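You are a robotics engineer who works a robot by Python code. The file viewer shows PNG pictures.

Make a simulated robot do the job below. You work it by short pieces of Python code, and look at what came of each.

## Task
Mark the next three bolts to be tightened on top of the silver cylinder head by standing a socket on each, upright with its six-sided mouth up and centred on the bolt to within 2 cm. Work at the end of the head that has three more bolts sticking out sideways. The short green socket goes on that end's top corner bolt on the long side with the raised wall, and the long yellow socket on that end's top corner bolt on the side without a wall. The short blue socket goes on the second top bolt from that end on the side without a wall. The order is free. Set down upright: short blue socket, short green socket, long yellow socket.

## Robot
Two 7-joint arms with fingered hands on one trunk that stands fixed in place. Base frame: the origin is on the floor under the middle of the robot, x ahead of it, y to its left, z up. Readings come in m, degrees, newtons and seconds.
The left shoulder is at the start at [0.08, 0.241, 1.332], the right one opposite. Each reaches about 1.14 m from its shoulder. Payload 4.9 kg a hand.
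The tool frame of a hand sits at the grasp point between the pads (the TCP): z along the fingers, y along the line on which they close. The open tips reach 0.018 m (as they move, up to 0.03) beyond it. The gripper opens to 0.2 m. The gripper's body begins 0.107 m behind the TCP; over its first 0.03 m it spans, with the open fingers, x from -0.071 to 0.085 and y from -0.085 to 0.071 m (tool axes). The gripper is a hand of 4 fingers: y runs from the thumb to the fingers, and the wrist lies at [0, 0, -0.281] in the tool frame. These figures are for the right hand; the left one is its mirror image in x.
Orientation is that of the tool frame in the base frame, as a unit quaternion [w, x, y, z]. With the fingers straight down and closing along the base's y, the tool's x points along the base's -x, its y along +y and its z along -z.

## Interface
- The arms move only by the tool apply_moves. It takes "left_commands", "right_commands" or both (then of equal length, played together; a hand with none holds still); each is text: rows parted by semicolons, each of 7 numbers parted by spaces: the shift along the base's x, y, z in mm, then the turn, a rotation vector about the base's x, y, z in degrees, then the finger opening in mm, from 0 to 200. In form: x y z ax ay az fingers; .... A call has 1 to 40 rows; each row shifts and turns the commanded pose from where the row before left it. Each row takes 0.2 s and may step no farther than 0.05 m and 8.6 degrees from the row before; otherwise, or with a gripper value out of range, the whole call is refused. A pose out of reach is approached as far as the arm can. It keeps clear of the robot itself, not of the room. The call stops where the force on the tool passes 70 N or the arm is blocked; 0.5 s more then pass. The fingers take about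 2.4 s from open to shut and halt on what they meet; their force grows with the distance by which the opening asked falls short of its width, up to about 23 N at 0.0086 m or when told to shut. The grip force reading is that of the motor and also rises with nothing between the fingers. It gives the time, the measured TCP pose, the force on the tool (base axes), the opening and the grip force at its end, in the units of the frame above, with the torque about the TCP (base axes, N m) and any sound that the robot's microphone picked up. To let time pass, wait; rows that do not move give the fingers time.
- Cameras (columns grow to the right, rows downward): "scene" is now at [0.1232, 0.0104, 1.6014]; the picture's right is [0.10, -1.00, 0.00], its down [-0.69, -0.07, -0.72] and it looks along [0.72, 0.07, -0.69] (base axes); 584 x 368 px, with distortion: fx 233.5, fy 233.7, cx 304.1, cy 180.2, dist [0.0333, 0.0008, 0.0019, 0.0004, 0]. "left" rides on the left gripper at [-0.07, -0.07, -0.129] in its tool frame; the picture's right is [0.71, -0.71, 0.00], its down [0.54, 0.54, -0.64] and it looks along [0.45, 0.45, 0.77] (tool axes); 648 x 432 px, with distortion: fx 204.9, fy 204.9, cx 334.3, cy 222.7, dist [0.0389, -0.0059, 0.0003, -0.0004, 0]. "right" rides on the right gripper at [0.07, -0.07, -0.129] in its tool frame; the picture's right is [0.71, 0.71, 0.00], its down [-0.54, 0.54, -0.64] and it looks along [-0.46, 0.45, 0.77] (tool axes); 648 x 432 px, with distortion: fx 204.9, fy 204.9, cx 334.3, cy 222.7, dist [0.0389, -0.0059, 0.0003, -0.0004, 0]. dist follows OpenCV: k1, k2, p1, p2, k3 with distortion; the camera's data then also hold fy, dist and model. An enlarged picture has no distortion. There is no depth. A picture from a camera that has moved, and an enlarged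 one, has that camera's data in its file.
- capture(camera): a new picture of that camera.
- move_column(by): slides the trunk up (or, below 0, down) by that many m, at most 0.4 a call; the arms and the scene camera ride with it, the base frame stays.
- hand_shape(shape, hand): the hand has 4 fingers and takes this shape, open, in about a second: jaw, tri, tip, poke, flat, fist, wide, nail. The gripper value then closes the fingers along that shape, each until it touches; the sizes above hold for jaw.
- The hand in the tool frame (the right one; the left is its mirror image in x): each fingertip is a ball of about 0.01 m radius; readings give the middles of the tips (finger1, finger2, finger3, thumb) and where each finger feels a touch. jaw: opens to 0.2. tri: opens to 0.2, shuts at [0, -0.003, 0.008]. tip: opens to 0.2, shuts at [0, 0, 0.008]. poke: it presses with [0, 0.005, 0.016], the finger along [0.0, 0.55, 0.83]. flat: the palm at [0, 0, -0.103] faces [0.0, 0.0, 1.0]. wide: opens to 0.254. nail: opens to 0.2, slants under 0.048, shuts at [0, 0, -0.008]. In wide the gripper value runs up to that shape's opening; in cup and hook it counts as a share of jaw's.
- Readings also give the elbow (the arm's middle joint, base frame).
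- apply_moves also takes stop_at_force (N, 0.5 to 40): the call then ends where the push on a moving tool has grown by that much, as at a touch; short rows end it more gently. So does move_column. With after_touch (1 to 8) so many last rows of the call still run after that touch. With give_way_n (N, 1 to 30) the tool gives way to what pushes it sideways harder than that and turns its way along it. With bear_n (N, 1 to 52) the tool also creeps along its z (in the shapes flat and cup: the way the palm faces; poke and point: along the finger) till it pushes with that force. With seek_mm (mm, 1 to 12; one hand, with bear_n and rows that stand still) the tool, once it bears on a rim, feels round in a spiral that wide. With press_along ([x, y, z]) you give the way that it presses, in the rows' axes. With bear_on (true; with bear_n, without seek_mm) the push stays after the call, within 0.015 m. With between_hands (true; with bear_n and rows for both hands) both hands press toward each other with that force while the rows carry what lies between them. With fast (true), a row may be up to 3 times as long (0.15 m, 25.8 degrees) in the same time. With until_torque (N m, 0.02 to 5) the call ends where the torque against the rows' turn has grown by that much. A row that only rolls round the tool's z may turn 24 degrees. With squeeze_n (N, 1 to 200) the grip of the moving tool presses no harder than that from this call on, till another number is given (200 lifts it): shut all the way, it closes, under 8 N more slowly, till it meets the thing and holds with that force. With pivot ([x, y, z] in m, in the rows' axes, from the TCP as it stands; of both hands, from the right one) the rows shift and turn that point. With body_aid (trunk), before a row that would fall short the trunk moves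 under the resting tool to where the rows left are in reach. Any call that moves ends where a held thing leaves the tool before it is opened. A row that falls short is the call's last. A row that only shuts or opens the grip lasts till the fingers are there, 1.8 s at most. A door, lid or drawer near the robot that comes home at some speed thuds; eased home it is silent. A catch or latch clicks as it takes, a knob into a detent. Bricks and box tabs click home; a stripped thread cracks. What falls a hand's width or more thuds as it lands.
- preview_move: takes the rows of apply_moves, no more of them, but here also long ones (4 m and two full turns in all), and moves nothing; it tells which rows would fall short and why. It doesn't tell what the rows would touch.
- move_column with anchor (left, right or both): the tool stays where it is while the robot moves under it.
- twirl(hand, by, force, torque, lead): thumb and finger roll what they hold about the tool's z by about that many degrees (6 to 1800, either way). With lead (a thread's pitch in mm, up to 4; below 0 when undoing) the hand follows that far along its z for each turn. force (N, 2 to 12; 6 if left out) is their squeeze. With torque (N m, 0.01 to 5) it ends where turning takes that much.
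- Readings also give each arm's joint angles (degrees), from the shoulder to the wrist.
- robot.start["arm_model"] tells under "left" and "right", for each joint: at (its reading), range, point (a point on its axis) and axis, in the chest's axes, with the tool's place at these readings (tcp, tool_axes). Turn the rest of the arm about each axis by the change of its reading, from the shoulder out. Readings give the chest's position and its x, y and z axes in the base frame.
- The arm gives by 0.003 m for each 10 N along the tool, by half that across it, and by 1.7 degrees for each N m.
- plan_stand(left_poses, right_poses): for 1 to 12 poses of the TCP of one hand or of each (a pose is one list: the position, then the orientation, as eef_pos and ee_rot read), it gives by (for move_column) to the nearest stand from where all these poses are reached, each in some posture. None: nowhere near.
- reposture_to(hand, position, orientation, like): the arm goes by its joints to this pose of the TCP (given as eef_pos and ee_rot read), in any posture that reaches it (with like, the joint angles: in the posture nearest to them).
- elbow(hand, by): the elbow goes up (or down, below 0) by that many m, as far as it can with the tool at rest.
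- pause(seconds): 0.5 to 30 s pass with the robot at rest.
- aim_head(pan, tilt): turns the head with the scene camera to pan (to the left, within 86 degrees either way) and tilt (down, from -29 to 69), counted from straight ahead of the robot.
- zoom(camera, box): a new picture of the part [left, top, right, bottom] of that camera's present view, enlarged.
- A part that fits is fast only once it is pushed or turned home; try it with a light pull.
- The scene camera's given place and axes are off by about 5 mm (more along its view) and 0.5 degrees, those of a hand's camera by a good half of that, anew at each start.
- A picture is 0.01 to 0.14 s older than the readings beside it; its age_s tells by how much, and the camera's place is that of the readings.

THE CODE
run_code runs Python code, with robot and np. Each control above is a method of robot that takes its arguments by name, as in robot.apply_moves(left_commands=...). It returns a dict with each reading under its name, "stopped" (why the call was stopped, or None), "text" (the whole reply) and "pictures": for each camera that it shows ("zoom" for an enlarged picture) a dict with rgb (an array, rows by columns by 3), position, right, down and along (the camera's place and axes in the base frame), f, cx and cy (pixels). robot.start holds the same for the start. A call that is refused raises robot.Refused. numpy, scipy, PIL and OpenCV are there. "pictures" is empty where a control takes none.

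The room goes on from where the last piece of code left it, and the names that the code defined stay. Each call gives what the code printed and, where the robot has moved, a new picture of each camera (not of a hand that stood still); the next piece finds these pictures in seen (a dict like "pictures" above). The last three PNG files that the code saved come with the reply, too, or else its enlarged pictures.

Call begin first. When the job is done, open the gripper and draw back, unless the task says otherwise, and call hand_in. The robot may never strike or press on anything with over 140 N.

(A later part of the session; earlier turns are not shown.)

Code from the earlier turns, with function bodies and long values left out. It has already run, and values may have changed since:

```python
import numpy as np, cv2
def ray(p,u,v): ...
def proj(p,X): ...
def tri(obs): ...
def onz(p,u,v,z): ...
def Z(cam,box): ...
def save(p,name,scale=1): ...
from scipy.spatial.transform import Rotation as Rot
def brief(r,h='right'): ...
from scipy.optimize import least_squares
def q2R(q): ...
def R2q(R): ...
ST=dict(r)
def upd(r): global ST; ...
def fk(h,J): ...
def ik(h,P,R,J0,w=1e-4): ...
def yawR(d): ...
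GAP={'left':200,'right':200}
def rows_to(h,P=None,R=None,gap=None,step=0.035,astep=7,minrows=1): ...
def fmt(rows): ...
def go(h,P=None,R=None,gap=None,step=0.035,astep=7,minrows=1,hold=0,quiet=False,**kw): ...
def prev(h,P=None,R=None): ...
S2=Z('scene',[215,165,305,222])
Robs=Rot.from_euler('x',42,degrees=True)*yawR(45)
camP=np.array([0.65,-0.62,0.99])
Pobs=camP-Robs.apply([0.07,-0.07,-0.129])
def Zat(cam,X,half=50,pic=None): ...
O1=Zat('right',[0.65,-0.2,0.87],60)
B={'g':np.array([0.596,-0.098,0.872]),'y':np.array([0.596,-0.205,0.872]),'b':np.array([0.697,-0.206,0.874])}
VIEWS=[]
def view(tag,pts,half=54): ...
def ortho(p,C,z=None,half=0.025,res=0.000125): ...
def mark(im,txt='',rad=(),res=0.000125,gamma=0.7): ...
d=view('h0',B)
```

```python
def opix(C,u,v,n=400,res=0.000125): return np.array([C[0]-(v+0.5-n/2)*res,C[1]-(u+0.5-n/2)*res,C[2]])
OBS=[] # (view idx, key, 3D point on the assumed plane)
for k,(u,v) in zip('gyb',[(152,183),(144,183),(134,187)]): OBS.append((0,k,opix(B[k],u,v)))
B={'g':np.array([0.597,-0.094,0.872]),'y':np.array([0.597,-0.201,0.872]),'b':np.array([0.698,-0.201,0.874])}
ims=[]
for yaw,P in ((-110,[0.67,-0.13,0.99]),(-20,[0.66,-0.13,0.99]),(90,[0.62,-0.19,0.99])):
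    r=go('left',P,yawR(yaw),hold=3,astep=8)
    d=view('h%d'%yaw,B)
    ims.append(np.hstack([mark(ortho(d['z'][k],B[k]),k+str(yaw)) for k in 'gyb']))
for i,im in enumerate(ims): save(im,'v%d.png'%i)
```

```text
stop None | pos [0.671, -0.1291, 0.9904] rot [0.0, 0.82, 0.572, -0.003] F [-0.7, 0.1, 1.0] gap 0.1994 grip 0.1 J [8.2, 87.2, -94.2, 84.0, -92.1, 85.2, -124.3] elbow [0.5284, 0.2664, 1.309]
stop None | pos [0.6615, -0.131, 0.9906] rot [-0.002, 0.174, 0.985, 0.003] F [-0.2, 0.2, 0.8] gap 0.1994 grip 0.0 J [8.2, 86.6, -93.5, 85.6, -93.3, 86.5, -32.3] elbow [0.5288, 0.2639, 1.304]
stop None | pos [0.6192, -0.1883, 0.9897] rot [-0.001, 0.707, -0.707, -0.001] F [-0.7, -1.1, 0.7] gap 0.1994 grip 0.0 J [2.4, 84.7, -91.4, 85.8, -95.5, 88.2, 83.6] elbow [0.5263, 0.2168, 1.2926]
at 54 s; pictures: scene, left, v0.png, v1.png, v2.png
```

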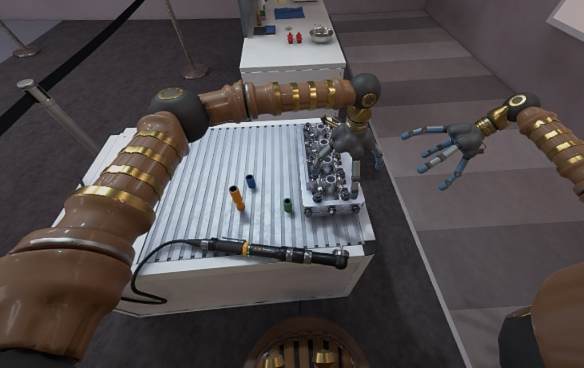

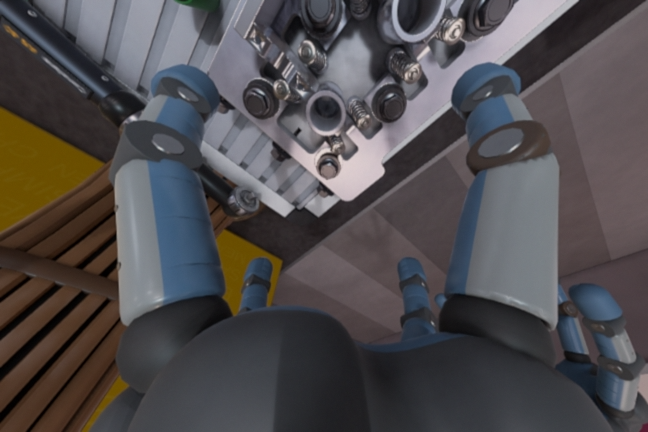

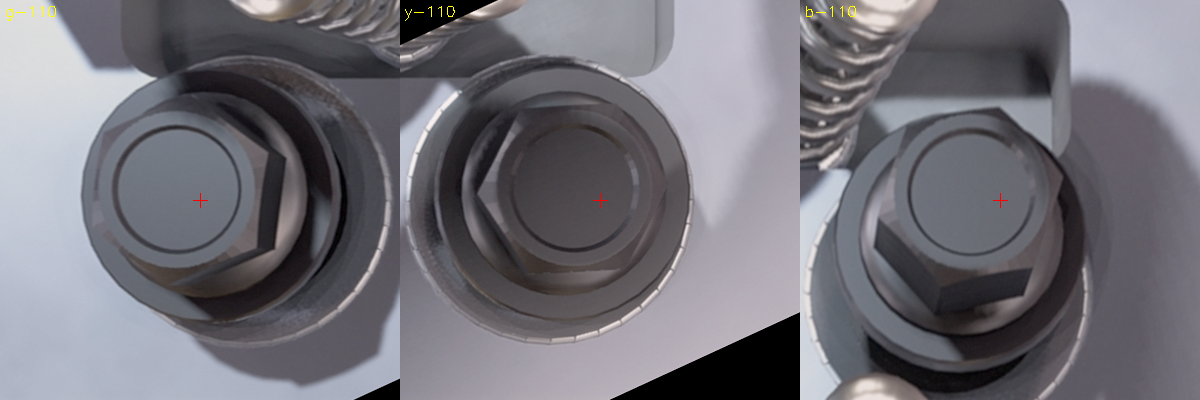

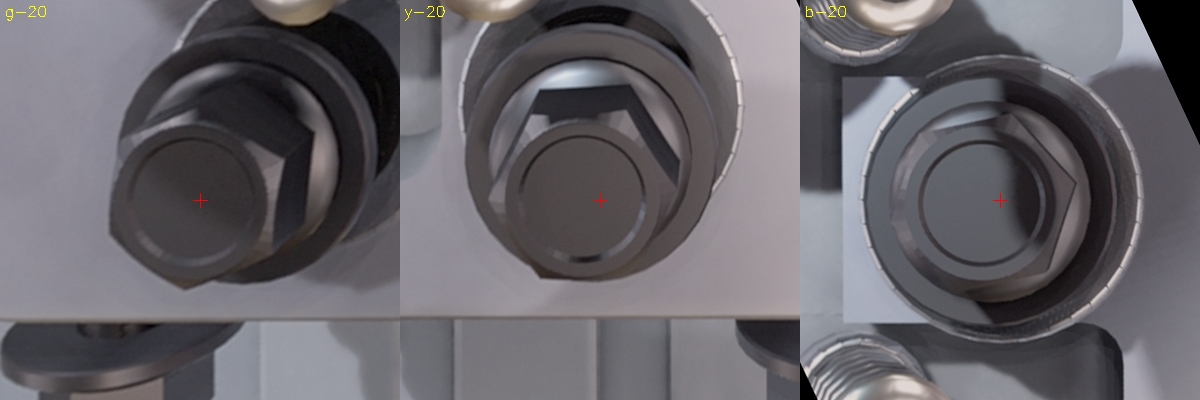

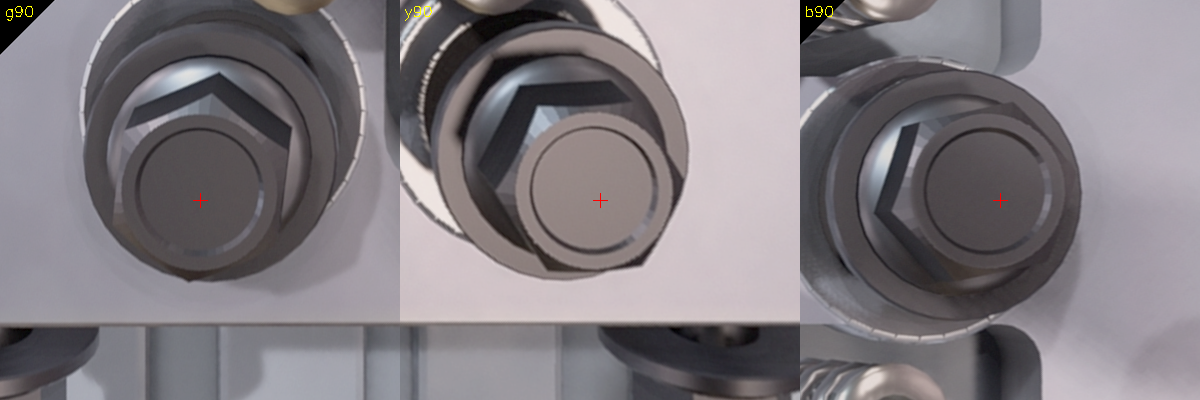

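```python
for vi,L in ((1,[(177,189),(175,189),(172,191)]),(2,[(189,201),(182,199),(182,203)]),(3,[(199,193),(194,191),(188,191)])):
    for k,(u,v) in zip('gyb',L): OBS.append((vi,k,opix(B[k],u,v)))
S={'G':np.array([0.614,0.024,0.812]),'Y':np.array([0.639,0.214,0.887]),'Bl':np.array([0.748,0.177,0.812])}
ims=[]
for yaw,P in ((90,[0.63,0.12,0.99]),(0,[0.64,0.16,0.99]),(-90,[0.69,0.15,0.99])):
    r=go('left',P,yawR(yaw),hold=3,astep=8)
    d=view('s%d'%yaw,S)
    ims.append(np.hstack([mark(ortho(d['z'][k],S[k]),k+str(yaw)) for k in S]))
for i,im in enumerate(ims): save(im,'v%d.png'%i)
```

```text
stop None | pos [0.6302, 0.1187, 0.9902] rot [-0.001, 0.709, -0.705, 0.0] F [0.4, -1.2, 0.6] gap 0.1994 grip 0.0 J [40.0, 85.5, -93.8, 110.3, -95.8, 87.8, 70.9] elbow [0.4464, 0.4961, 1.294]
stop None | pos [0.6412, 0.1612, 0.9898] rot [-0.002, 0.001, 1.0, 0.001] F [0.0, 0.1, -0.2] gap 0.1994 grip 0.1 J [43.7, 88.5, -96.1, 109.6, -93.5, 84.8, -24.1] elbow [0.4305, 0.5204, 1.3143]
stop None | pos [0.6896, 0.1479, 0.9895] rot [-0.001, 0.709, 0.706, -0.001] F [-0.4, 0.8, 0.5] gap 0.1994 grip 0.1 J [39.1, 89.5, -96.9, 100.4, -91.7, 83.2, -118.8] elbow [0.4505, 0.4908, 1.3244]
at 63 s; pictures: scene, left, v0.png, v1.png, v2.png
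```

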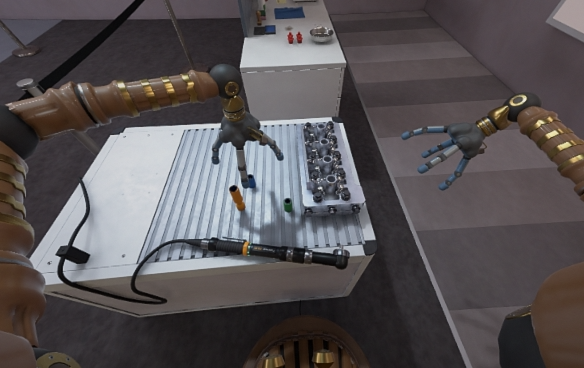

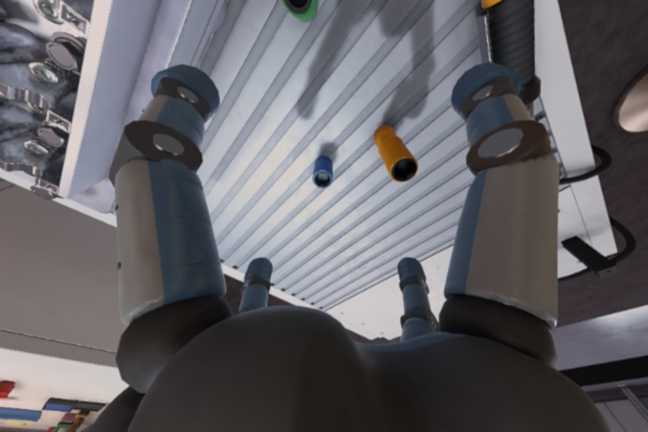

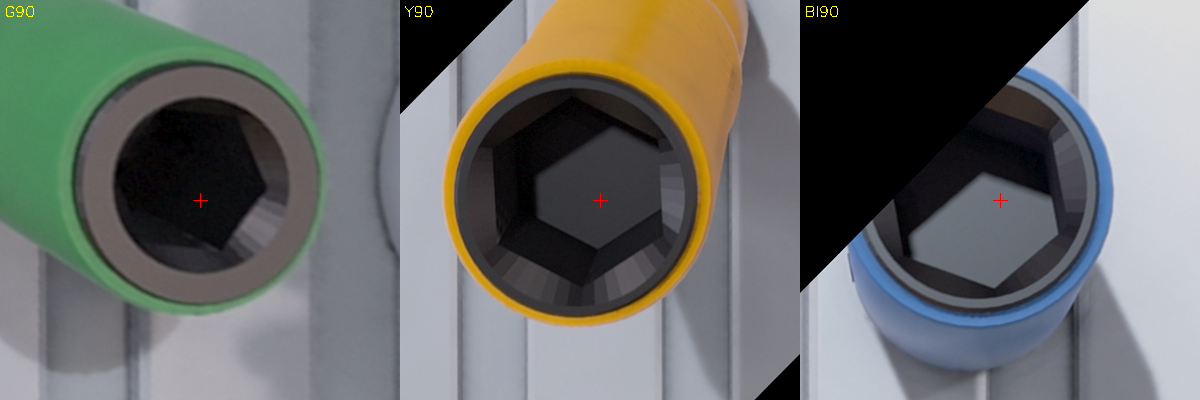

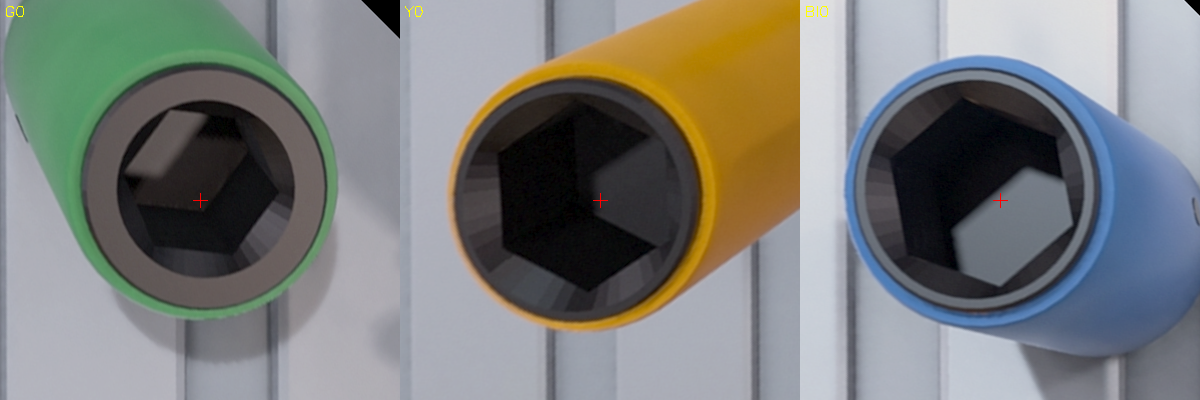

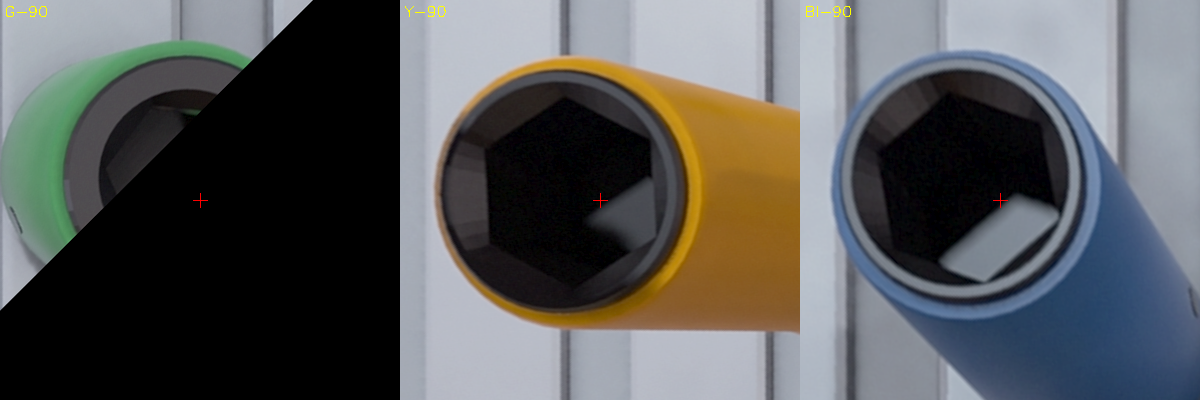

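```python
for vi,L in ((4,[(200.5,184.5),(176,195),(175,190)]),(5,[(206.5,189),(175,199.5),(176.5,189.5)]),(6,[(186,177),(161.5,191),(161,177.5)])):
    for k,(u,v) in zip(S,L): OBS.append((vi,k,opix(S[k],u,v)))
keys=['g','y','b','G','Y','Bl']
def camM(p): return np.array([p['right'],p['down'],p['along']]).T
def corr(p,c):
    M=camM(p);M2=M@Rot.from_rotvec(c[:3]).as_matrix()
    q=dict(p);q['position']=np.array(p['position'])+M@c[3:6];q['right'],q['down'],q['along']=M2.T
    return q
def resid(x):
    c=x[:6];out=[]
    for vi,k,X in OBS:
        p=VIEWS[vi]['z'][k];uv=proj(p,X);o,d=ray(corr(p,c),*uv)
        Q=x[6+3*keys.index(k):9+3*keys.index(k)]
        out+=list((o+d*(Q[2]-o[2])/d[2]-Q)[:2]/0.0004)
    return np.r_[out,c[:3]/np.radians(0.25),c[3:]/0.0025]
x0=np.r_[np.zeros(6),np.concatenate([{**B,**S}[k] for k in keys])]
s=least_squares(resid,x0,x_scale=0.001)
cov=np.linalg.inv(s.jac.T@s.jac);sd=np.sqrt(np.diag(cov))
CL=s.x[:6];print(np.degrees(CL[:3]).round(2),CL[3:].round(4),'rms mm',0.4*np.sqrt(np.mean(s.fun[:-6]**2)))
PT={k:s.x[6+3*i:9+3*i] for i,k in enumerate(keys)}
for i,k in enumerate(keys): print(k,PT[k].round(4),sd[6+3*i:9+3*i].round(4))
print((s.fun[:-6]*0.4).round(1).reshape(-1,6))
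# side view: heights
for k,(u,v) in (('y',(455,222)),('b',(203,222)),('g',(430,279))):
    o,d=ray(O1,u,v);t=(PT[k][1]-o[1])/d[1];print(k,'from side',(o+t*d).round(4))
o,d=ray(O1,339,385);t=(PT['Y'][1]-o[1])/d[1];print('Y from side',(o+t*d).round(4))
# socket bottoms from scene zoom S2 (front edge of bottom, front edge of top)
for k,top,bot in (('G',(471,235),(477,310)),('Bl',(225,78),(245,153)),('Y',(120,153),(172,299))):
    o,d=ray(S2,*top);h=np.array([d[0],d[1],0]);h/=np.linalg.norm(h)
    t=((PT[k]-o)@h)/(d@h);a=o+t*d
    o,d=ray(S2,*bot);t=((PT[k]-o)@h-0.0165)/(d@h);b=o+t*d
    print(k,a.round(4),b.round(4),'length',(a[2]-b[2]).round(4))
```

```text
[ 0.13 -0.26  0.1 ] [ 0.0003 -0.0008  0.0009] rms mm 0.4671675662424029
g [ 0.5984 -0.0925  0.8709] [0.0005 0.0006 0.003 ]
y [ 0.5982 -0.1986  0.8711] [0.0005 0.0004 0.003 ]
b [ 0.6987 -0.1987  0.8727] [0.0004 0.0004 0.003 ]
G [0.6157 0.0242 0.8097] [0.0006 0.001  0.0038]
Y [0.6401 0.2175 0.8857] [0.0004 0.0007 0.003 ]
Bl [0.7502 0.1802 0.8108] [0.0008 0.0006 0.0036]
[[ 0.8  0.4  0.7  0.7  0.5  0.6]
 [-0.2  0.6 -0.4  0.1 -0.2  0.2]
 [-0.3 -0.5 -0.3 -0.2 -0.6 -0.5]
 [-0.3 -0.5 -0.  -0.5  0.2 -0.2]
 [-0.5  0.6 -0.3  0.2 -0.9  0.5]
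 [-0.1 -1.   0.  -0.5  0.3 -0.6]
 [ 0.6  0.5  0.2  0.3  0.6  0.2]]
y from side [ 0.5959 -0.1986  0.8709]
b from side [ 0.6988 -0.1987  0.8705]
g from side [ 0.596  -0.0925  0.8717]
Y from side [0.6377 0.2175 0.8886]
G [0.6161 0.0149 0.8153] [0.5996 0.0153 0.7541] length 0.0612
Bl [0.753  0.1702 0.8127] [0.7367 0.1671 0.751 ] length 0.0618
Y [0.6432 0.2102 0.8855] [0.6263 0.2078 0.7501] length 0.1353
at 63 s; pictures: none, as the robot has not moved
```

```python
def fine(h,P,R,n=3,tol=0.0004,atol=0.15,**kw):
    for i in range(n):
        e=np.array(P)-np.array(ST[h+'_eef_pos']);a=np.degrees((R*q2R(ST[h+'_ee_rot']).inv()).magnitude())
        if np.linalg.norm(e)<tol and a<atol: break
        r=go(h,P,R,hold=2,quiet=True,**kw)
        if r['stopped']: print('stopped',r['stopped']);break
    brief(ST,h)
def rings(p,items,cam='left',gamma=0.75):
    q=corr(p,CL) if cam=='left' else p
    im=(255*(p['rgb']/255.)**gamma).astype(np.uint8).copy()
    for C,rad,col in items:
        for t in np.linspace(0,2*np.pi,48,endpoint=False):
            u,v=proj(q,np.array(C)+rad*np.array([np.cos(t),np.sin(t),0]));cv2.circle(im,(int(round(u)),int(round(v))),1,col,-1)
    return im
Rb=yawR(26)
r=go('left',[PT['Bl'][0],PT['Bl'][1],0.99],Rb,gap=70,hold=2,astep=8)
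r=go('left',[PT['Bl'][0],PT['Bl'][1],0.85],Rb,hold=2,step=0.02)
fine('left',[PT['Bl'][0],PT['Bl'][1],0.85],Rb)
p=Zat('left',PT['Bl'],60)
save(mark(ortho(corr(p,CL),PT['Bl']),'Bl',rad=[0.015]),'a.png')
save(Zat('scene',[0.72,0.19,0.87],55),'b.png')
print(ST['left_fingertips'])
```

```text
stop None | pos [0.7485, 0.1819, 0.988] rot [-0.001, -0.225, 0.974, 0.003] F [-0.3, 0.1, 0.0] gap 0.0708 grip 0.1 J [37.7, 87.7, -95.1, 89.6, -92.4, 85.0, -11.8] elbow [0.4579, 0.4832, 1.3124]
stop None | pos [0.7518, 0.1804, 0.852] rot [0.001, -0.225, 0.974, -0.002] F [0.4, 0.6, -0.8] gap 0.0708 grip 0.1 J [36.0, 78.8, -102.2, 84.0, -100.4, 76.4, -13.6] elbow [0.4574, 0.4648, 1.236]
stop None | pos [0.7495, 0.1801, 0.8507] rot [-0.002, -0.229, 0.973, 0.0] F [-0.4, 0.5, -0.2] gap 0.0708 grip 0.0 J [35.7, 78.8, -102.2, 83.4, -99.9, 76.8, -13.4] elbow [0.4578, 0.461, 1.2328]
[[-0.0446, 0.0001, 0.0082], [-0.0002, 0.0444, 0.0083], [0.044, -0.0003, 0.0082], [-0.0004, -0.0437, 0.0086]]
at 70 s; pictures: scene, left, a.png, b.png
```

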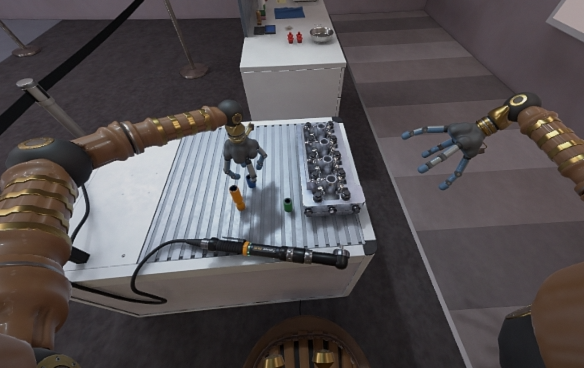

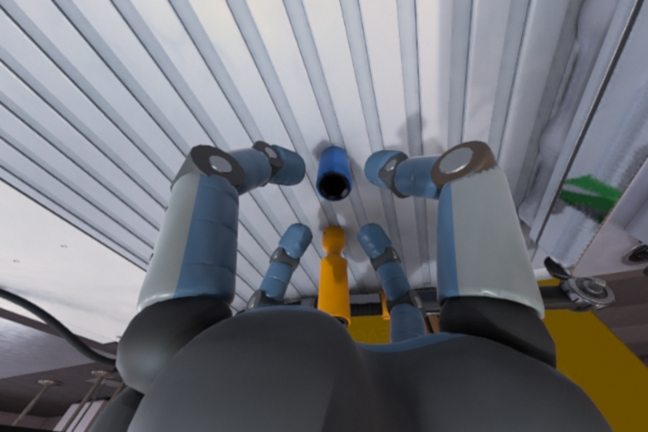

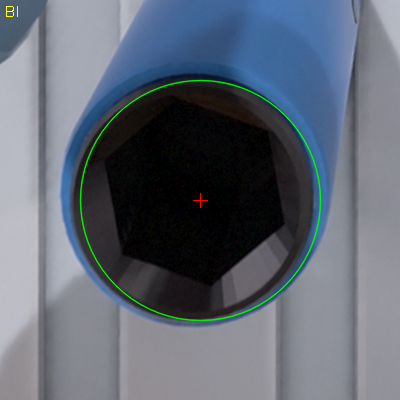

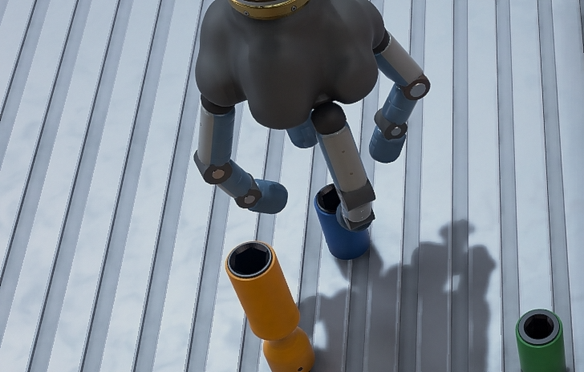

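```python
def fine(h,P,R,n=4,tol=0.0005,atol=0.2,gain=0.7,**kw):
    for i in range(n):
        p0=np.array(ST[h+'_eef_pos']);R0=q2R(ST[h+'_ee_rot'])
        e=np.array(P)-p0;rv=(R*R0.inv()).as_rotvec()
        if np.linalg.norm(e)<tol and np.degrees(np.linalg.norm(rv))<atol: break
        r=go(h,p0+gain*e,Rot.from_rotvec(gain*rv)*R0,hold=4,quiet=True,**kw)
        if r['stopped']: print('stopped',r['stopped']);break
    brief(ST,h)
Pg=np.array([0.7503,0.1808,0.803])
r=go('left',Pg,Rb,step=0.008,hold=3,stop_at_force=6)
fine('left',Pg,Rb)
p=Zat('left',PT['Bl'],70);save(p,'b.png')
save(mark(ortho(corr(p,CL),[ST['left_eef_pos'][0],ST['left_eef_pos'][1],PT['Bl'][2]]),'Bl',rad=[0.015]),'a.png')
```

```text
stop None | pos [0.7497, 0.1795, 0.8037] rot [0.001, -0.224, 0.974, 0.001] F [0.3, -0.3, 0.4] gap 0.0708 grip 0.1 J [34.8, 75.8, -104.6, 80.5, -102.4, 73.4, -14.7] elbow [0.4552, 0.4552, 1.2129]
stop None | pos [0.7502, 0.1799, 0.8029] rot [-0.002, -0.225, 0.974, -0.003] F [-0.4, -0.4, 0.3] gap 0.0708 grip 0.0 J [34.9, 75.6, -104.4, 80.3, -102.1, 73.2, -15.1] elbow [0.4558, 0.4565, 1.2091]
at 78 s; pictures: scene, left, b.png, a.png
```

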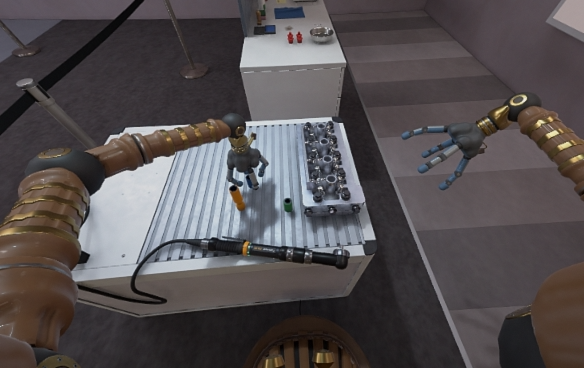

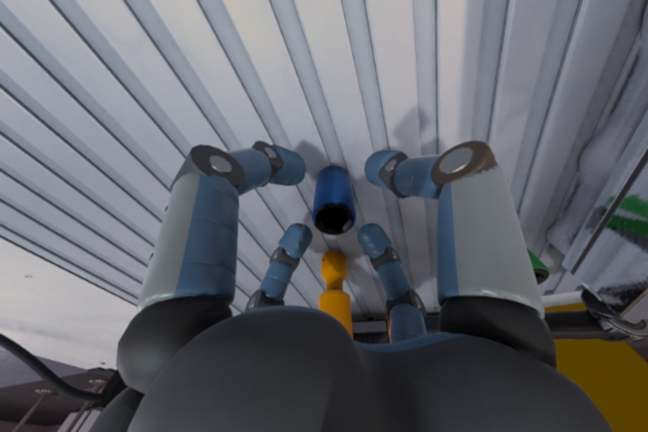

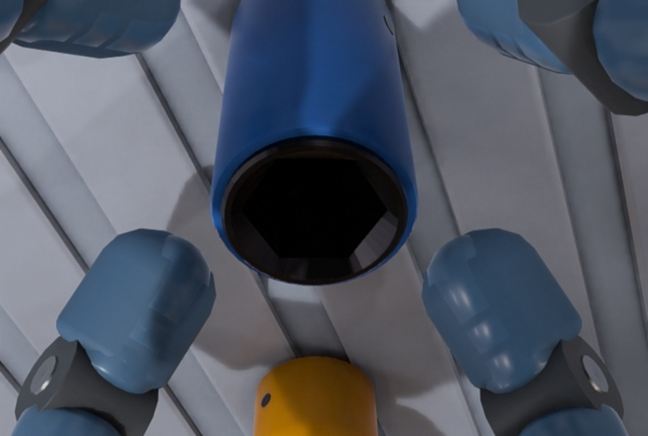

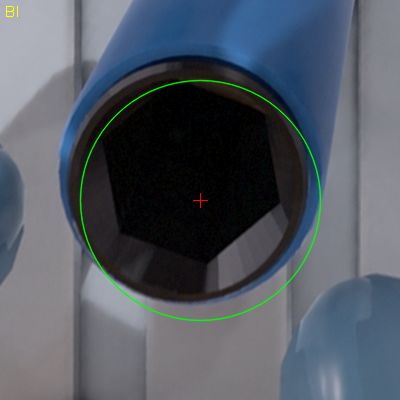

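```python
LT=[]
for d in VIEWS+[{'P':np.array(ST['left_eef_pos']),'R':q2R(ST['left_ee_rot']),'full':p}]:
    q=d['full'];Ri=d['R'].inv()
    t=Ri.apply(np.array(q['position'])-d['P']);M=Ri.as_matrix()@camM(q);LT.append((t,M))
    print(t.round(4),M[:,2].round(4),M[:,0].round(4))
print(robot.pause(seconds=0.5)['text'])
p2=Zat('left',PT['Bl'],70);print(p['position'],p2['position'],p['along'],p2['along'])
```

```text
[-0.0727 -0.0691 -0.1285] [0.4561 0.4544 0.7652] [ 0.7076 -0.7066 -0.0021]
[-0.0692 -0.0681 -0.1294] [0.4545 0.4548 0.7659] [ 7.078e-01 -7.063e-01 -5.000e-04]
[-0.0686 -0.07   -0.1267] [0.4556 0.4559 0.7647] [ 0.7061 -0.7082  0.0016]
[-0.0675 -0.0707 -0.1291] [0.454  0.456  0.7655] [ 0.7075 -0.7068  0.0015]
[-0.0689 -0.0701 -0.1285] [0.4557 0.4536 0.7659] [ 0.7068 -0.7074 -0.0016]
[-0.0692 -0.0726 -0.1297] [0.455  0.4542 0.766 ] [ 0.7075 -0.7067 -0.0012]
[-0.0684 -0.0686 -0.13  ] [0.4544 0.4527 0.7671] [ 0.707  -0.7072 -0.0014]
[-0.0709 -0.069  -0.129 ] [0.4531 0.4543 0.7671] [ 7.085e-01 -7.057e-01 -6.000e-04]
clock: 78.0
left_eef_pos: [0.7503, 0.1799, 0.8029]
left_ee_rot: [-0.002, -0.225, 0.974, -0.003]
left_ft_force: [1.0, -0.7, -0.7]
left_mean force: [-0.08, -0.25, -0.1]
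left_moment: [-0.03, -0.01, 0.01]
left_finger_gap: 0.0708
left_grip_force: 0.1
left_shape: jaw
left_fingertips: [[-0.0446, 0.0001, 0.0082], [-0.0002, 0.0444, 0.0083], [0.044, -0.0003, 0.0082], [-0.0004, -0.0437, 0.0086]]
left_joint angles: [34.9, 75.6, -104.4, 80.3, -102.1, 73.2, -15.1]
left_elbow: [0.4558, 0.4565, 1.2091]
right_eef_pos: [0.6497, -0.4812, 0.9616]
right_ee_rot: [0.138, -0.355, 0.862, 0.334]
right_ft_force: [-0.9, -0.8, 0.4]
right_mean force: [-0.12, -0.03, 0.27]
right_moment: [-0.01, -0.04, 0.02]
right_finger_gap: 0.1999
right_grip_force: 0.0
right_shape: jaw
right_fingertips: [[0.1098, -0.0007, 0.0076], [0.0003, 0.1108, 0.0086], [-0.1107, -0.0002, 0.008], [0.0, -0.1099, 0.0077]]
right_joint angles: [74.6, 68.7, -82.7, 77.1, -70.2, 90.8, 46.9]
right_elbow: [0.2277, -0.6333, 1.1747]
trunk travel left (down, up): [-0.351, 0.489]
chest position: [0.0052, -0.001, 1.3318]
chest axes: [[1.0, 0.0, -0.0048], [0.0, 1.0, 0.0015], [0.0048, -0.0015, 1.0]]
head pan, tilt: [-4.9, 52.0]
[0.8445 0.1498 0.9319] [0.8445 0.1498 0.9319] [-0.6084  0.2044 -0.7669] [-0.6083  0.2044 -0.767 ]
at 78 s; pictures: scene, 096_zoom.png
```

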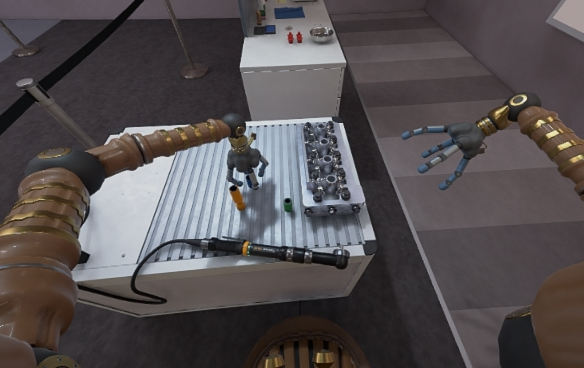

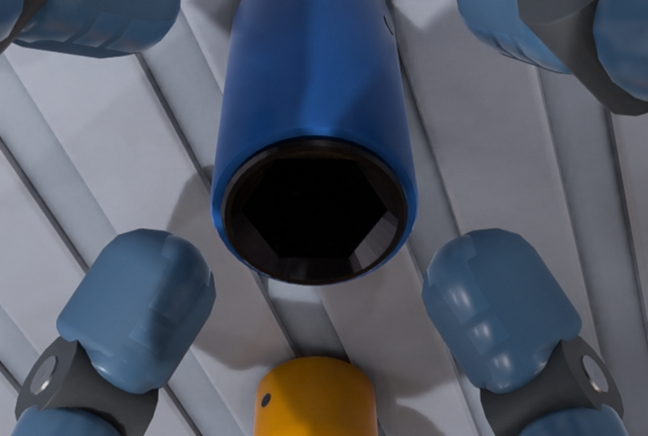

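```python
TC=np.array([-0.0698,-0.0698,-0.129])
al=np.array([np.sin(np.radians(40))/2**.5]*2+[np.cos(np.radians(40))]);ri=np.array([1,-1,0])/2**.5
MC=np.array([ri,np.cross(al,ri),al]).T
def est():
    q=robot.capture(camera='left')['pictures']['left']
    R=Rot.from_matrix(camM(q)@MC.T);P=np.array(q['position'])-R.apply(TC)
    ST['left_eef_pos']=[float(x) for x in P.round(4)];ST['left_ee_rot']=[round(x,4) for x in R2q(R)]
    return P,R
print(est()[0],ST['left_ee_rot'])
r=go('left',gap=44,hold=4)
print(r['left_fingertips'])
r=go('left',gap=0,hold=6,squeeze_n=6)
print(r['text'])
p=Zat('left',PT['Bl'],70);save(p,'b.png')
P,R=est();print(P)
save(mark(ortho(corr(p,CL),[P[0],P[1],PT['Bl'][2]]),'Bl',rad=[0.015]),'a.png')
```

```text
[0.75107355 0.1811047  0.80276211] [-0.0014, -0.2241, 0.9746, -0.0037]
stop None | pos [0.7502, 0.1798, 0.8029] rot [-0.002, -0.225, 0.974, -0.003] F [0.7, -0.6, -0.2] gap 0.0434 grip 0.2 J [34.9, 75.6, -104.4, 80.3, -102.1, 73.2, -15.1] elbow [0.4558, 0.4565, 1.2091]
[[-0.0316, -0.0001, 0.0092], [-0.0004, 0.0323, 0.0088], [0.0321, -0.0001, 0.0088], [0.0003, -0.0319, 0.0078]]
stop None | pos [0.7503, 0.1799, 0.8024] rot [-0.002, -0.225, 0.974, -0.003] F [0.0, -0.1, -0.2] gap 0.0312 grip 6.3 J [34.9, 75.6, -104.4, 80.2, -102.2, 73.2, -15.1] elbow [0.4541, 0.4543, 1.2121]
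clock: 82.4
left_eef_pos: [0.7503, 0.1799, 0.8024]
left_ee_rot: [-0.002, -0.225, 0.974, -0.003]
left_ft_force: [0.0, -0.1, -0.2]
left_mean force: [0.0, 0.23, 0.13]
left_moment: [0.0, -0.03, -0.03]
left_finger_gap: 0.0312
left_grip_force: 6.3
left_shape: jaw
left_fingertips: [[-0.0245, 0.0008, 0.0084], [0.0001, 0.0257, 0.0075], [0.0247, 0.0005, 0.0081], [-0.0001, -0.0248, 0.0081]]
left_touch: [[-0.0175, 0.0004, 0.0083], [0.0006, 0.0188, 0.0089], [0.0176, -0.0009, 0.008], [0.0011, -0.0174, 0.008]]
left_joint angles: [34.9, 75.6, -104.4, 80.2, -102.2, 73.2, -15.1]
left_elbow: [0.4541, 0.4543, 1.2121]
right_eef_pos: [0.6497, -0.4812, 0.9616]
right_ee_rot: [0.138, -0.355, 0.862, 0.334]
right_ft_force: [-0.3, -0.2, 0.4]
right_mean force: [-0.04, -0.13, 0.18]
right_moment: [0.0, 0.04, 0.0]
right_finger_gap: 0.1999
right_grip_force: 0.1
right_shape: jaw
right_fingertips: [[0.1098, -0.0007, 0.0076], [0.0003, 0.1108, 0.0086], [-0.1107, -0.0002, 0.008], [0.0, -0.1099, 0.0077]]
right_joint angles: [74.7, 68.7, -82.7, 77.1, -70.2, 90.8, 46.9]
right_elbow: [0.2277, -0.6333, 1.1747]
left joints allow a turn about the tool's z of: [150.0, -220.0]
trunk travel left (down, up): [-0.351, 0.489]
chest position: [0.0053, -0.0009, 1.3318]
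chest axes: [[1.0, 0.0, -0.0049], [0.0, 1.0, 0.0014], [0.0049, -0.0014, 1.0]]
head pan, tilt: [-4.9, 52.0]
[0.75102376 0.1811671  0.8023133 ]
at 82 s; pictures: scene, left, b.png, a.png
```

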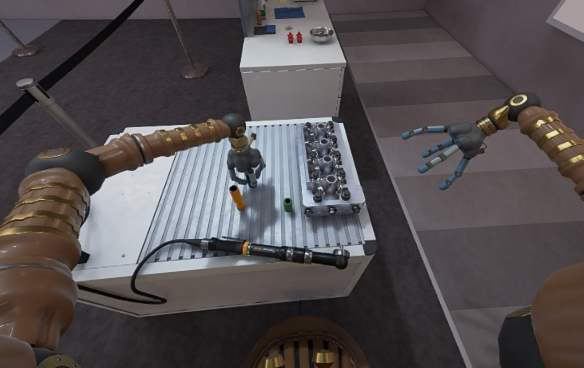

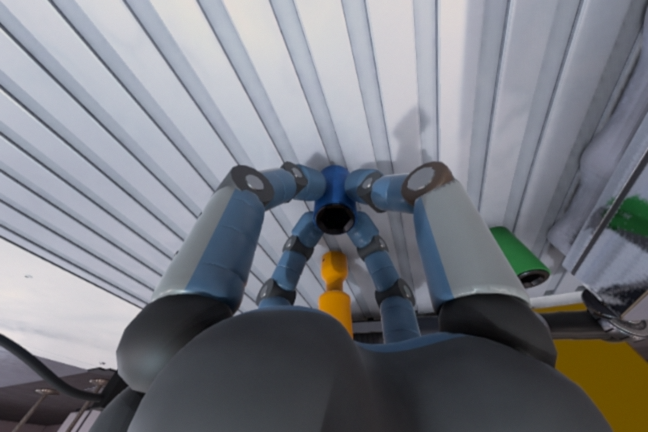

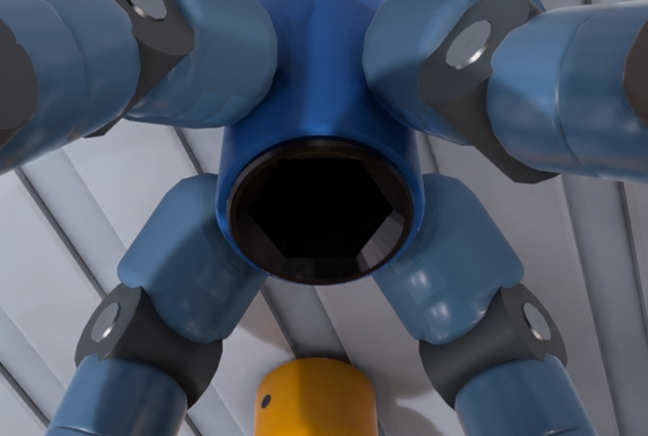

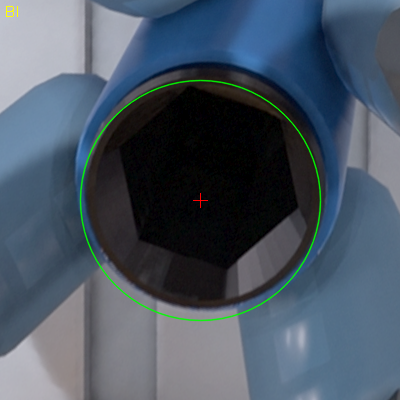

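```python
r=go('left',gap=0,hold=3,squeeze_n=16)
P0,R0=est()
r=go('left',P0+[0,0,0.02],step=0.005,hold=2)
P,R=est()
r=go('left',[P0[0],P0[1],1.01],step=0.02,hold=5)
print(r.get('left_mean force'),r.get('left_touch'),r['left_fingertips'])
P,R=est();print(P,ST['left_ee_rot'])
p=Zat('left',P+[0,0,-0.01],70);save(p,'b.png')
o=Zat('right',P+[0,0,-0.02],54);save(o['rgb'][::-1,::-1],'a.png')
```

```text
stop None | pos [0.7503, 0.1799, 0.8023] rot [-0.002, -0.225, 0.974, -0.003] F [-0.4, 0.4, 0.5] gap 0.0309 grip 15.7 J [34.9, 75.6, -104.4, 80.2, -102.2, 73.1, -15.1] elbow [0.4541, 0.4543, 1.2121]
stop None | pos [0.75, 0.1804, 0.8218] rot [-0.002, -0.225, 0.974, -0.003] F [0.0, 0.2, -2.9] gap 0.0307 grip 16.0 J [35.4, 77.0, -103.7, 81.8, -101.2, 74.4, -14.6] elbow [0.4539, 0.4573, 1.2231]
stop None | pos [0.7511, 0.1806, 1.0103] rot [-0.002, -0.225, 0.974, -0.003] F [-0.6, -0.6, -1.8] gap 0.0306 grip 16.2 J [37.8, 89.2, -93.8, 89.5, -90.7, 85.6, -12.3] elbow [0.4596, 0.4823, 1.3236]
[-0.12, -0.08, -1.45] [[-0.0176, -0.0002, 0.0083], [-0.0001, 0.0163, 0.0077], [0.0172, 0.0001, 0.0074], [0.0018, -0.0179, 0.0079]] [[-0.0239, -0.0011, 0.0081], [0.001, 0.0231, 0.008], [0.0235, 0.0002, 0.0082], [-0.0003, -0.0237, 0.0076]]
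[0.75220389 0.18116394 1.01000613] [-0.0011, -0.2249, 0.9744, -0.0037]
at 88 s; pictures: scene, left, b.png, a.png
```

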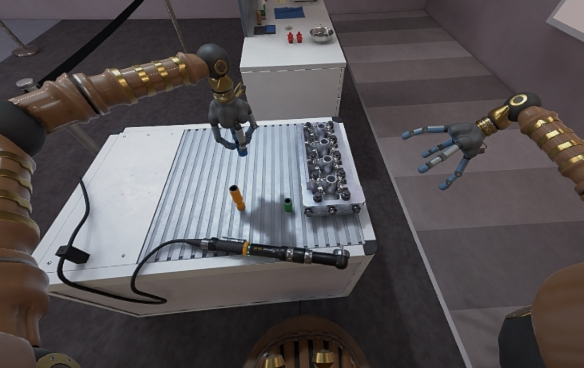

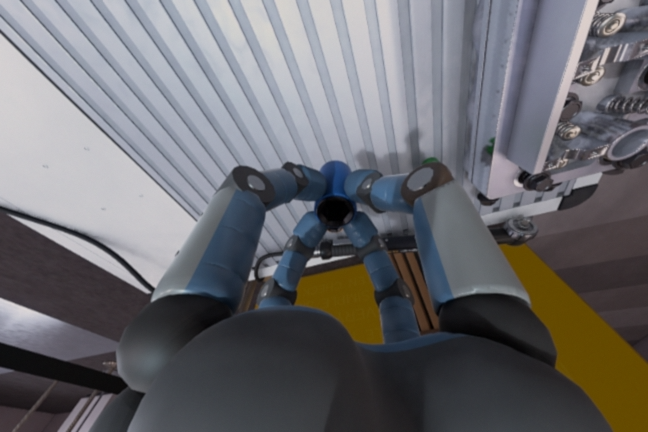

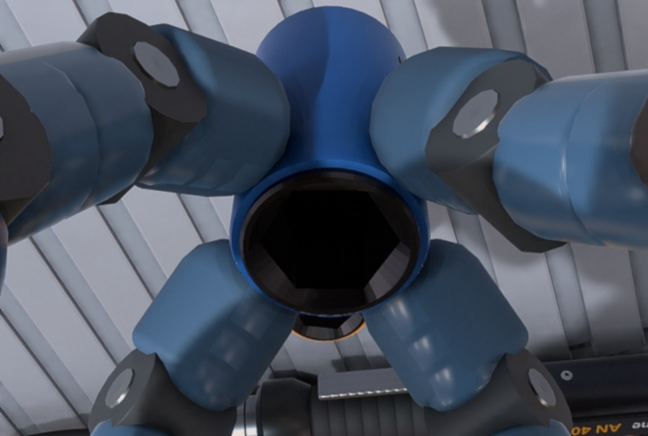

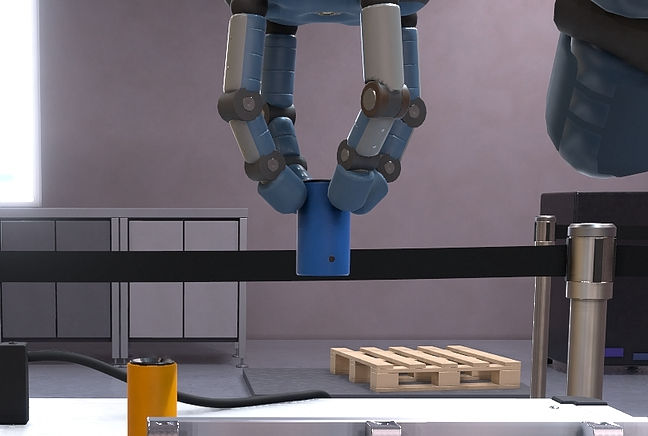

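```python
def fine(h,P,R,n=4,tol=0.0004,atol=0.15,gain=0.85,**kw):
    for i in range(n):
        p0,R0=est()
        e=np.array(P)-p0;rv=(R*R0.inv()).as_rotvec()
        if np.linalg.norm(e)<tol and np.degrees(np.linalg.norm(rv))<atol: break
        r=go(h,p0+gain*e,Rot.from_rotvec(gain*rv)*R0,hold=4,quiet=True,**kw)
        if r['stopped']: print('stopped',r['stopped']);break
    est();brief(ST,h)
pb_prev=p
r=go('left',[PT['b'][0],PT['b'][1],1.01],Rb,step=0.025,hold=2)
est()
r=go('left',[PT['b'][0],PT['b'][1],0.95],Rb,step=0.012,hold=3)
fine('left',[PT['b'][0],PT['b'][1],0.95],Rb)
P,R=est()
p=Zat('left',P+[0,0,-0.01],70);save(p,'b.png')
o=Zat('right',P+[0,0,-0.045],54);save(o['rgb'][::-1,::-1],'a.png',1.5)
sc=Zat('scene',P+[0,0,-0.045],48);save(sc,'c.png',1.5)
```

```text
stop None | pos [0.7004, -0.1982, 1.009] rot [-0.001, -0.225, 0.974, 0.0] F [-1.3, -0.4, -1.8] gap 0.0306 grip 15.9 J [-2.2, 89.0, -93.5, 69.5, -89.9, 86.1, 7.8] elbow [0.526, 0.1823, 1.3177]
stop None | pos [0.6996, -0.2001, 0.949] rot [-0.001, -0.225, 0.974, 0.0] F [0.4, -0.2, -2.0] gap 0.0303 grip 15.8 J [-2.7, 84.4, -95.1, 68.1, -93.5, 83.0, 7.3] elbow [0.5239, 0.18, 1.282]
stop None | pos [0.6984, -0.1996, 0.9515] rot [0.0019, -0.2255, 0.9742, 0.0004] F [1.1, -0.4, -1.5] gap 0.0301 grip 15.9 J [-2.6, 84.6, -95.2, 68.5, -93.6, 83.0, 7.6] elbow [0.524, 0.1799, 1.2893]
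at 98 s; pictures: scene, left, b.png, a.png, c.png
```

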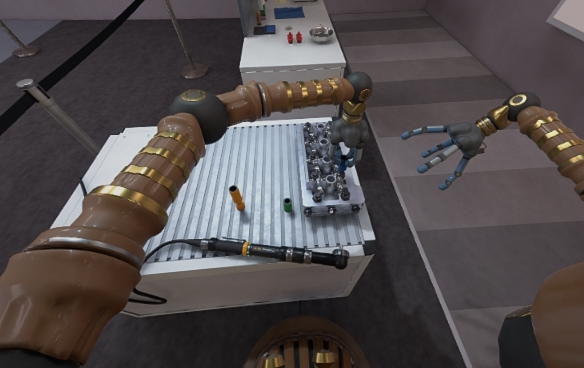

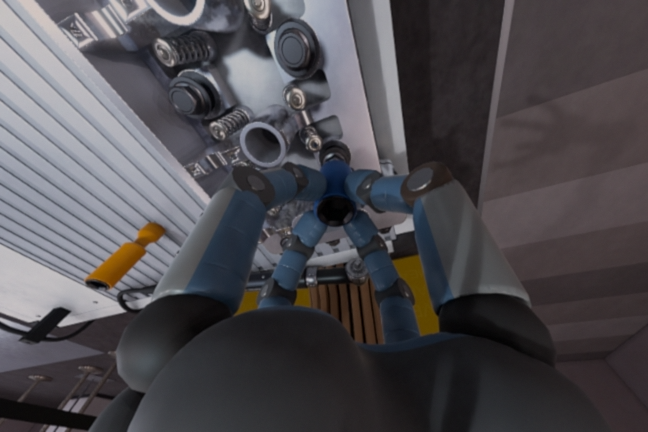

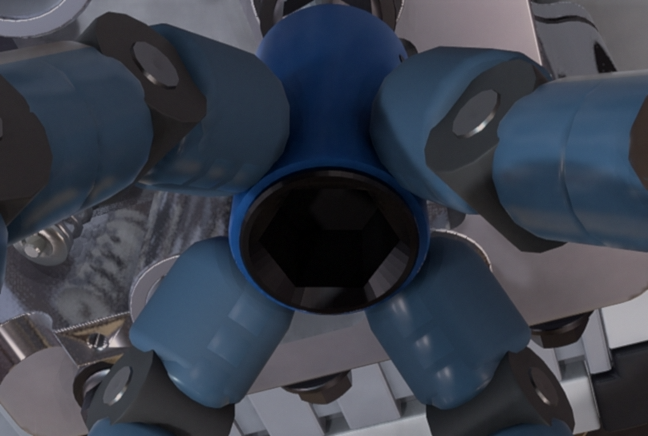

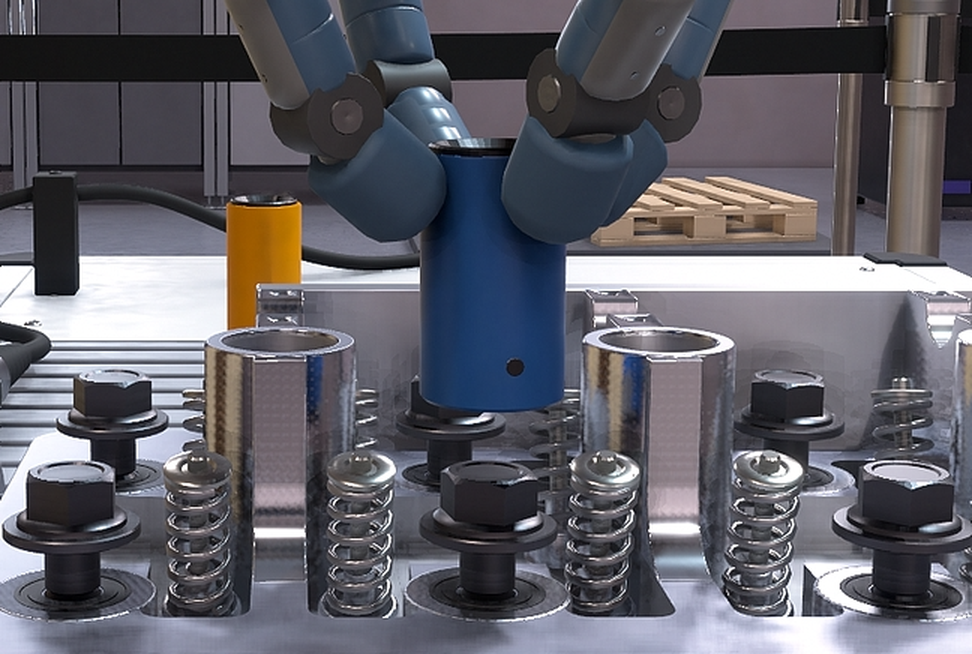

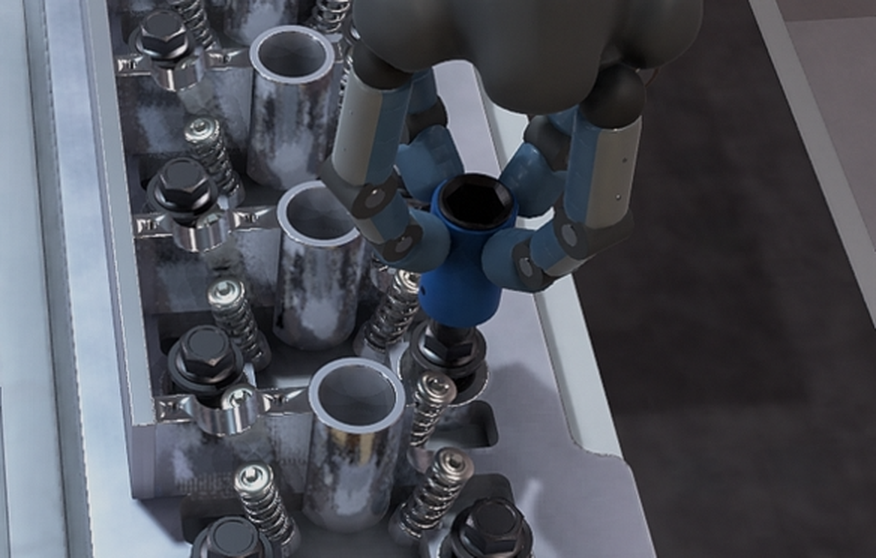

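```python
def unflip(u,v,s=1.5): return 647.5-(u+.5)/s, 435.5-(v+.5)/s
def uns(u,v,s=1.5): return (u+.5)/s-.5,(v+.5)/s-.5
def ony(p,u,v,y):
    o_,d=ray(p,u,v);return (o_+d*(y-o_[1])/d[1]).round(4)
def onx(p,u,v,x):
    o_,d=ray(p,u,v);return (o_+d*(x-o_[0])/d[0]).round(4)
print(o['rgb'].shape)
y=PT['b'][1]
print('side: bolt',ony(o,*unflip(488,469),y),'sock bottom',ony(o,*unflip(493,402),y),'top',ony(o,*unflip(492,147),y))
print('scene: ybolt',onx(sc,*uns(495,518),PT['y'][0]),'left2',onx(sc,*uns(208,342),0.6988),'sock top',onx(sc,*uns(474,201),0.6995))
pc=corr(p,CL)
for z in (0.952,0.954,0.956): print('hand: top',onz(pc,331,240,z))
im=rings(p,[([0.6995,-0.1996,0.9545],0.015,(0,255,0)),([0.6995,-0.1996,0.8935],0.0165,(255,0,0))]);save(im,'a.png',1.5)
```

```text
(436, 648, 3)
side: bolt [ 0.6985 -0.1987  0.8711] sock bottom [ 0.6996 -0.1987  0.8879] top [ 0.6986 -0.1987  0.9502]
scene: ybolt [ 0.5982 -0.2075  0.8736] left2 [ 0.6988 -0.1013  0.8758] sock top [ 0.6995 -0.2075  0.9537]
hand: top [ 0.7023 -0.2015  0.952 ]
hand: top [ 0.7037 -0.202   0.954 ]
hand: top [ 0.7051 -0.2025  0.956 ]
at 98 s; pictures: a.png
```

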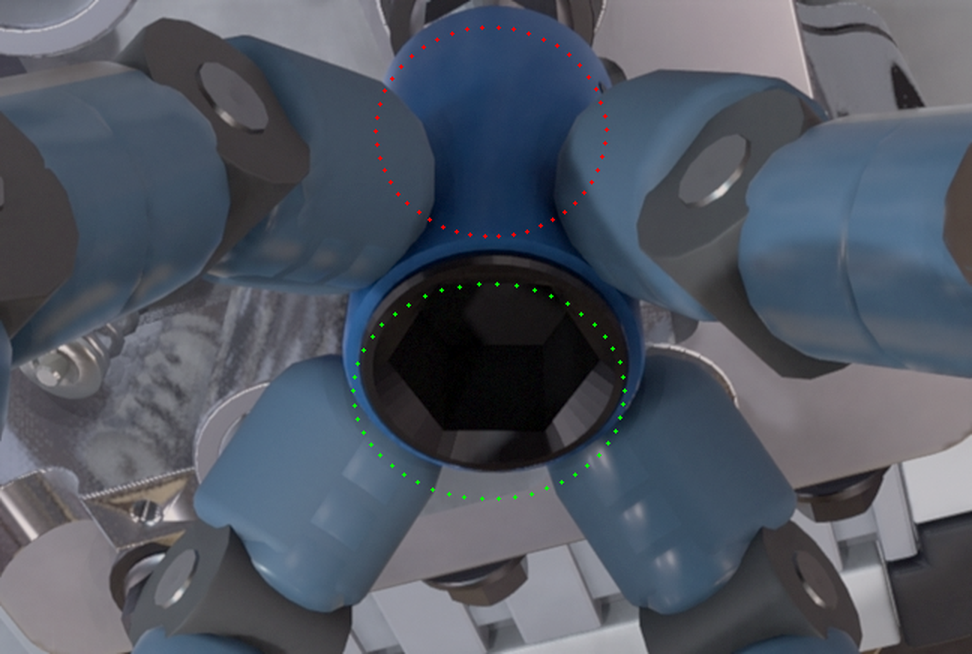

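```python
def rel(h,d,n=1,hold=0,gap=None,**kw):
    if gap is not None: GAP[h]=gap
    rows=[list(np.array(d,float)/n)+[0,0,0,GAP[h]]]*n+[[0]*6+[GAP[h]]]*hold
    r=upd(robot.apply_moves(**{h+'_commands':fmt(rows)},**kw))
    print('stop',r['stopped'],r[h+'_eef_pos'],'F',r.get(h+'_mean force',r[h+'_ft_force']),'gap',r[h+'_finger_gap'],'grip',r[h+'_grip_force'])
    return r
def look(P,half=54):
    p=Zat('left',P+[0,0,-0.025],70);save(p,'b.png')
    o=Zat('right',P+[0,0,-0.045],half);save(o['rgb'][::-1,::-1],'a.png',1.5)
    sc=Zat('scene',P+[0,0,-0.045],48);save(sc,'c.png',1.5)
    return p,o,sc
rel('left',[-1,1,-12],n=4,hold=3)
r=rel('left',[0,0,-7],n=10,hold=3,stop_at_force=2.5)
r=upd(robot.pause(seconds=0.6));print(r['left_mean force'])
P,R=est();print(P)
p,o,sc=look(P)
```

```text
stop None [0.6981, -0.1985, 0.9385] F [0.06, -0.24, -1.92] gap 0.0301 grip 15.9
stop stopped in row 11 (left hand): the force on the tool changed by as much as was asked; the commanded pose now lies on the row's line, as far along as the tool got [0.6975, -0.1984, 0.9332] F [0.0, 1.3, -1.9] gap 0.0308 grip 16.2
[0.04, -0.24, -2.19]
[ 0.69807632 -0.19748561  0.93302349]
at 103 s; pictures: scene, left, b.png, a.png, c.png
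```

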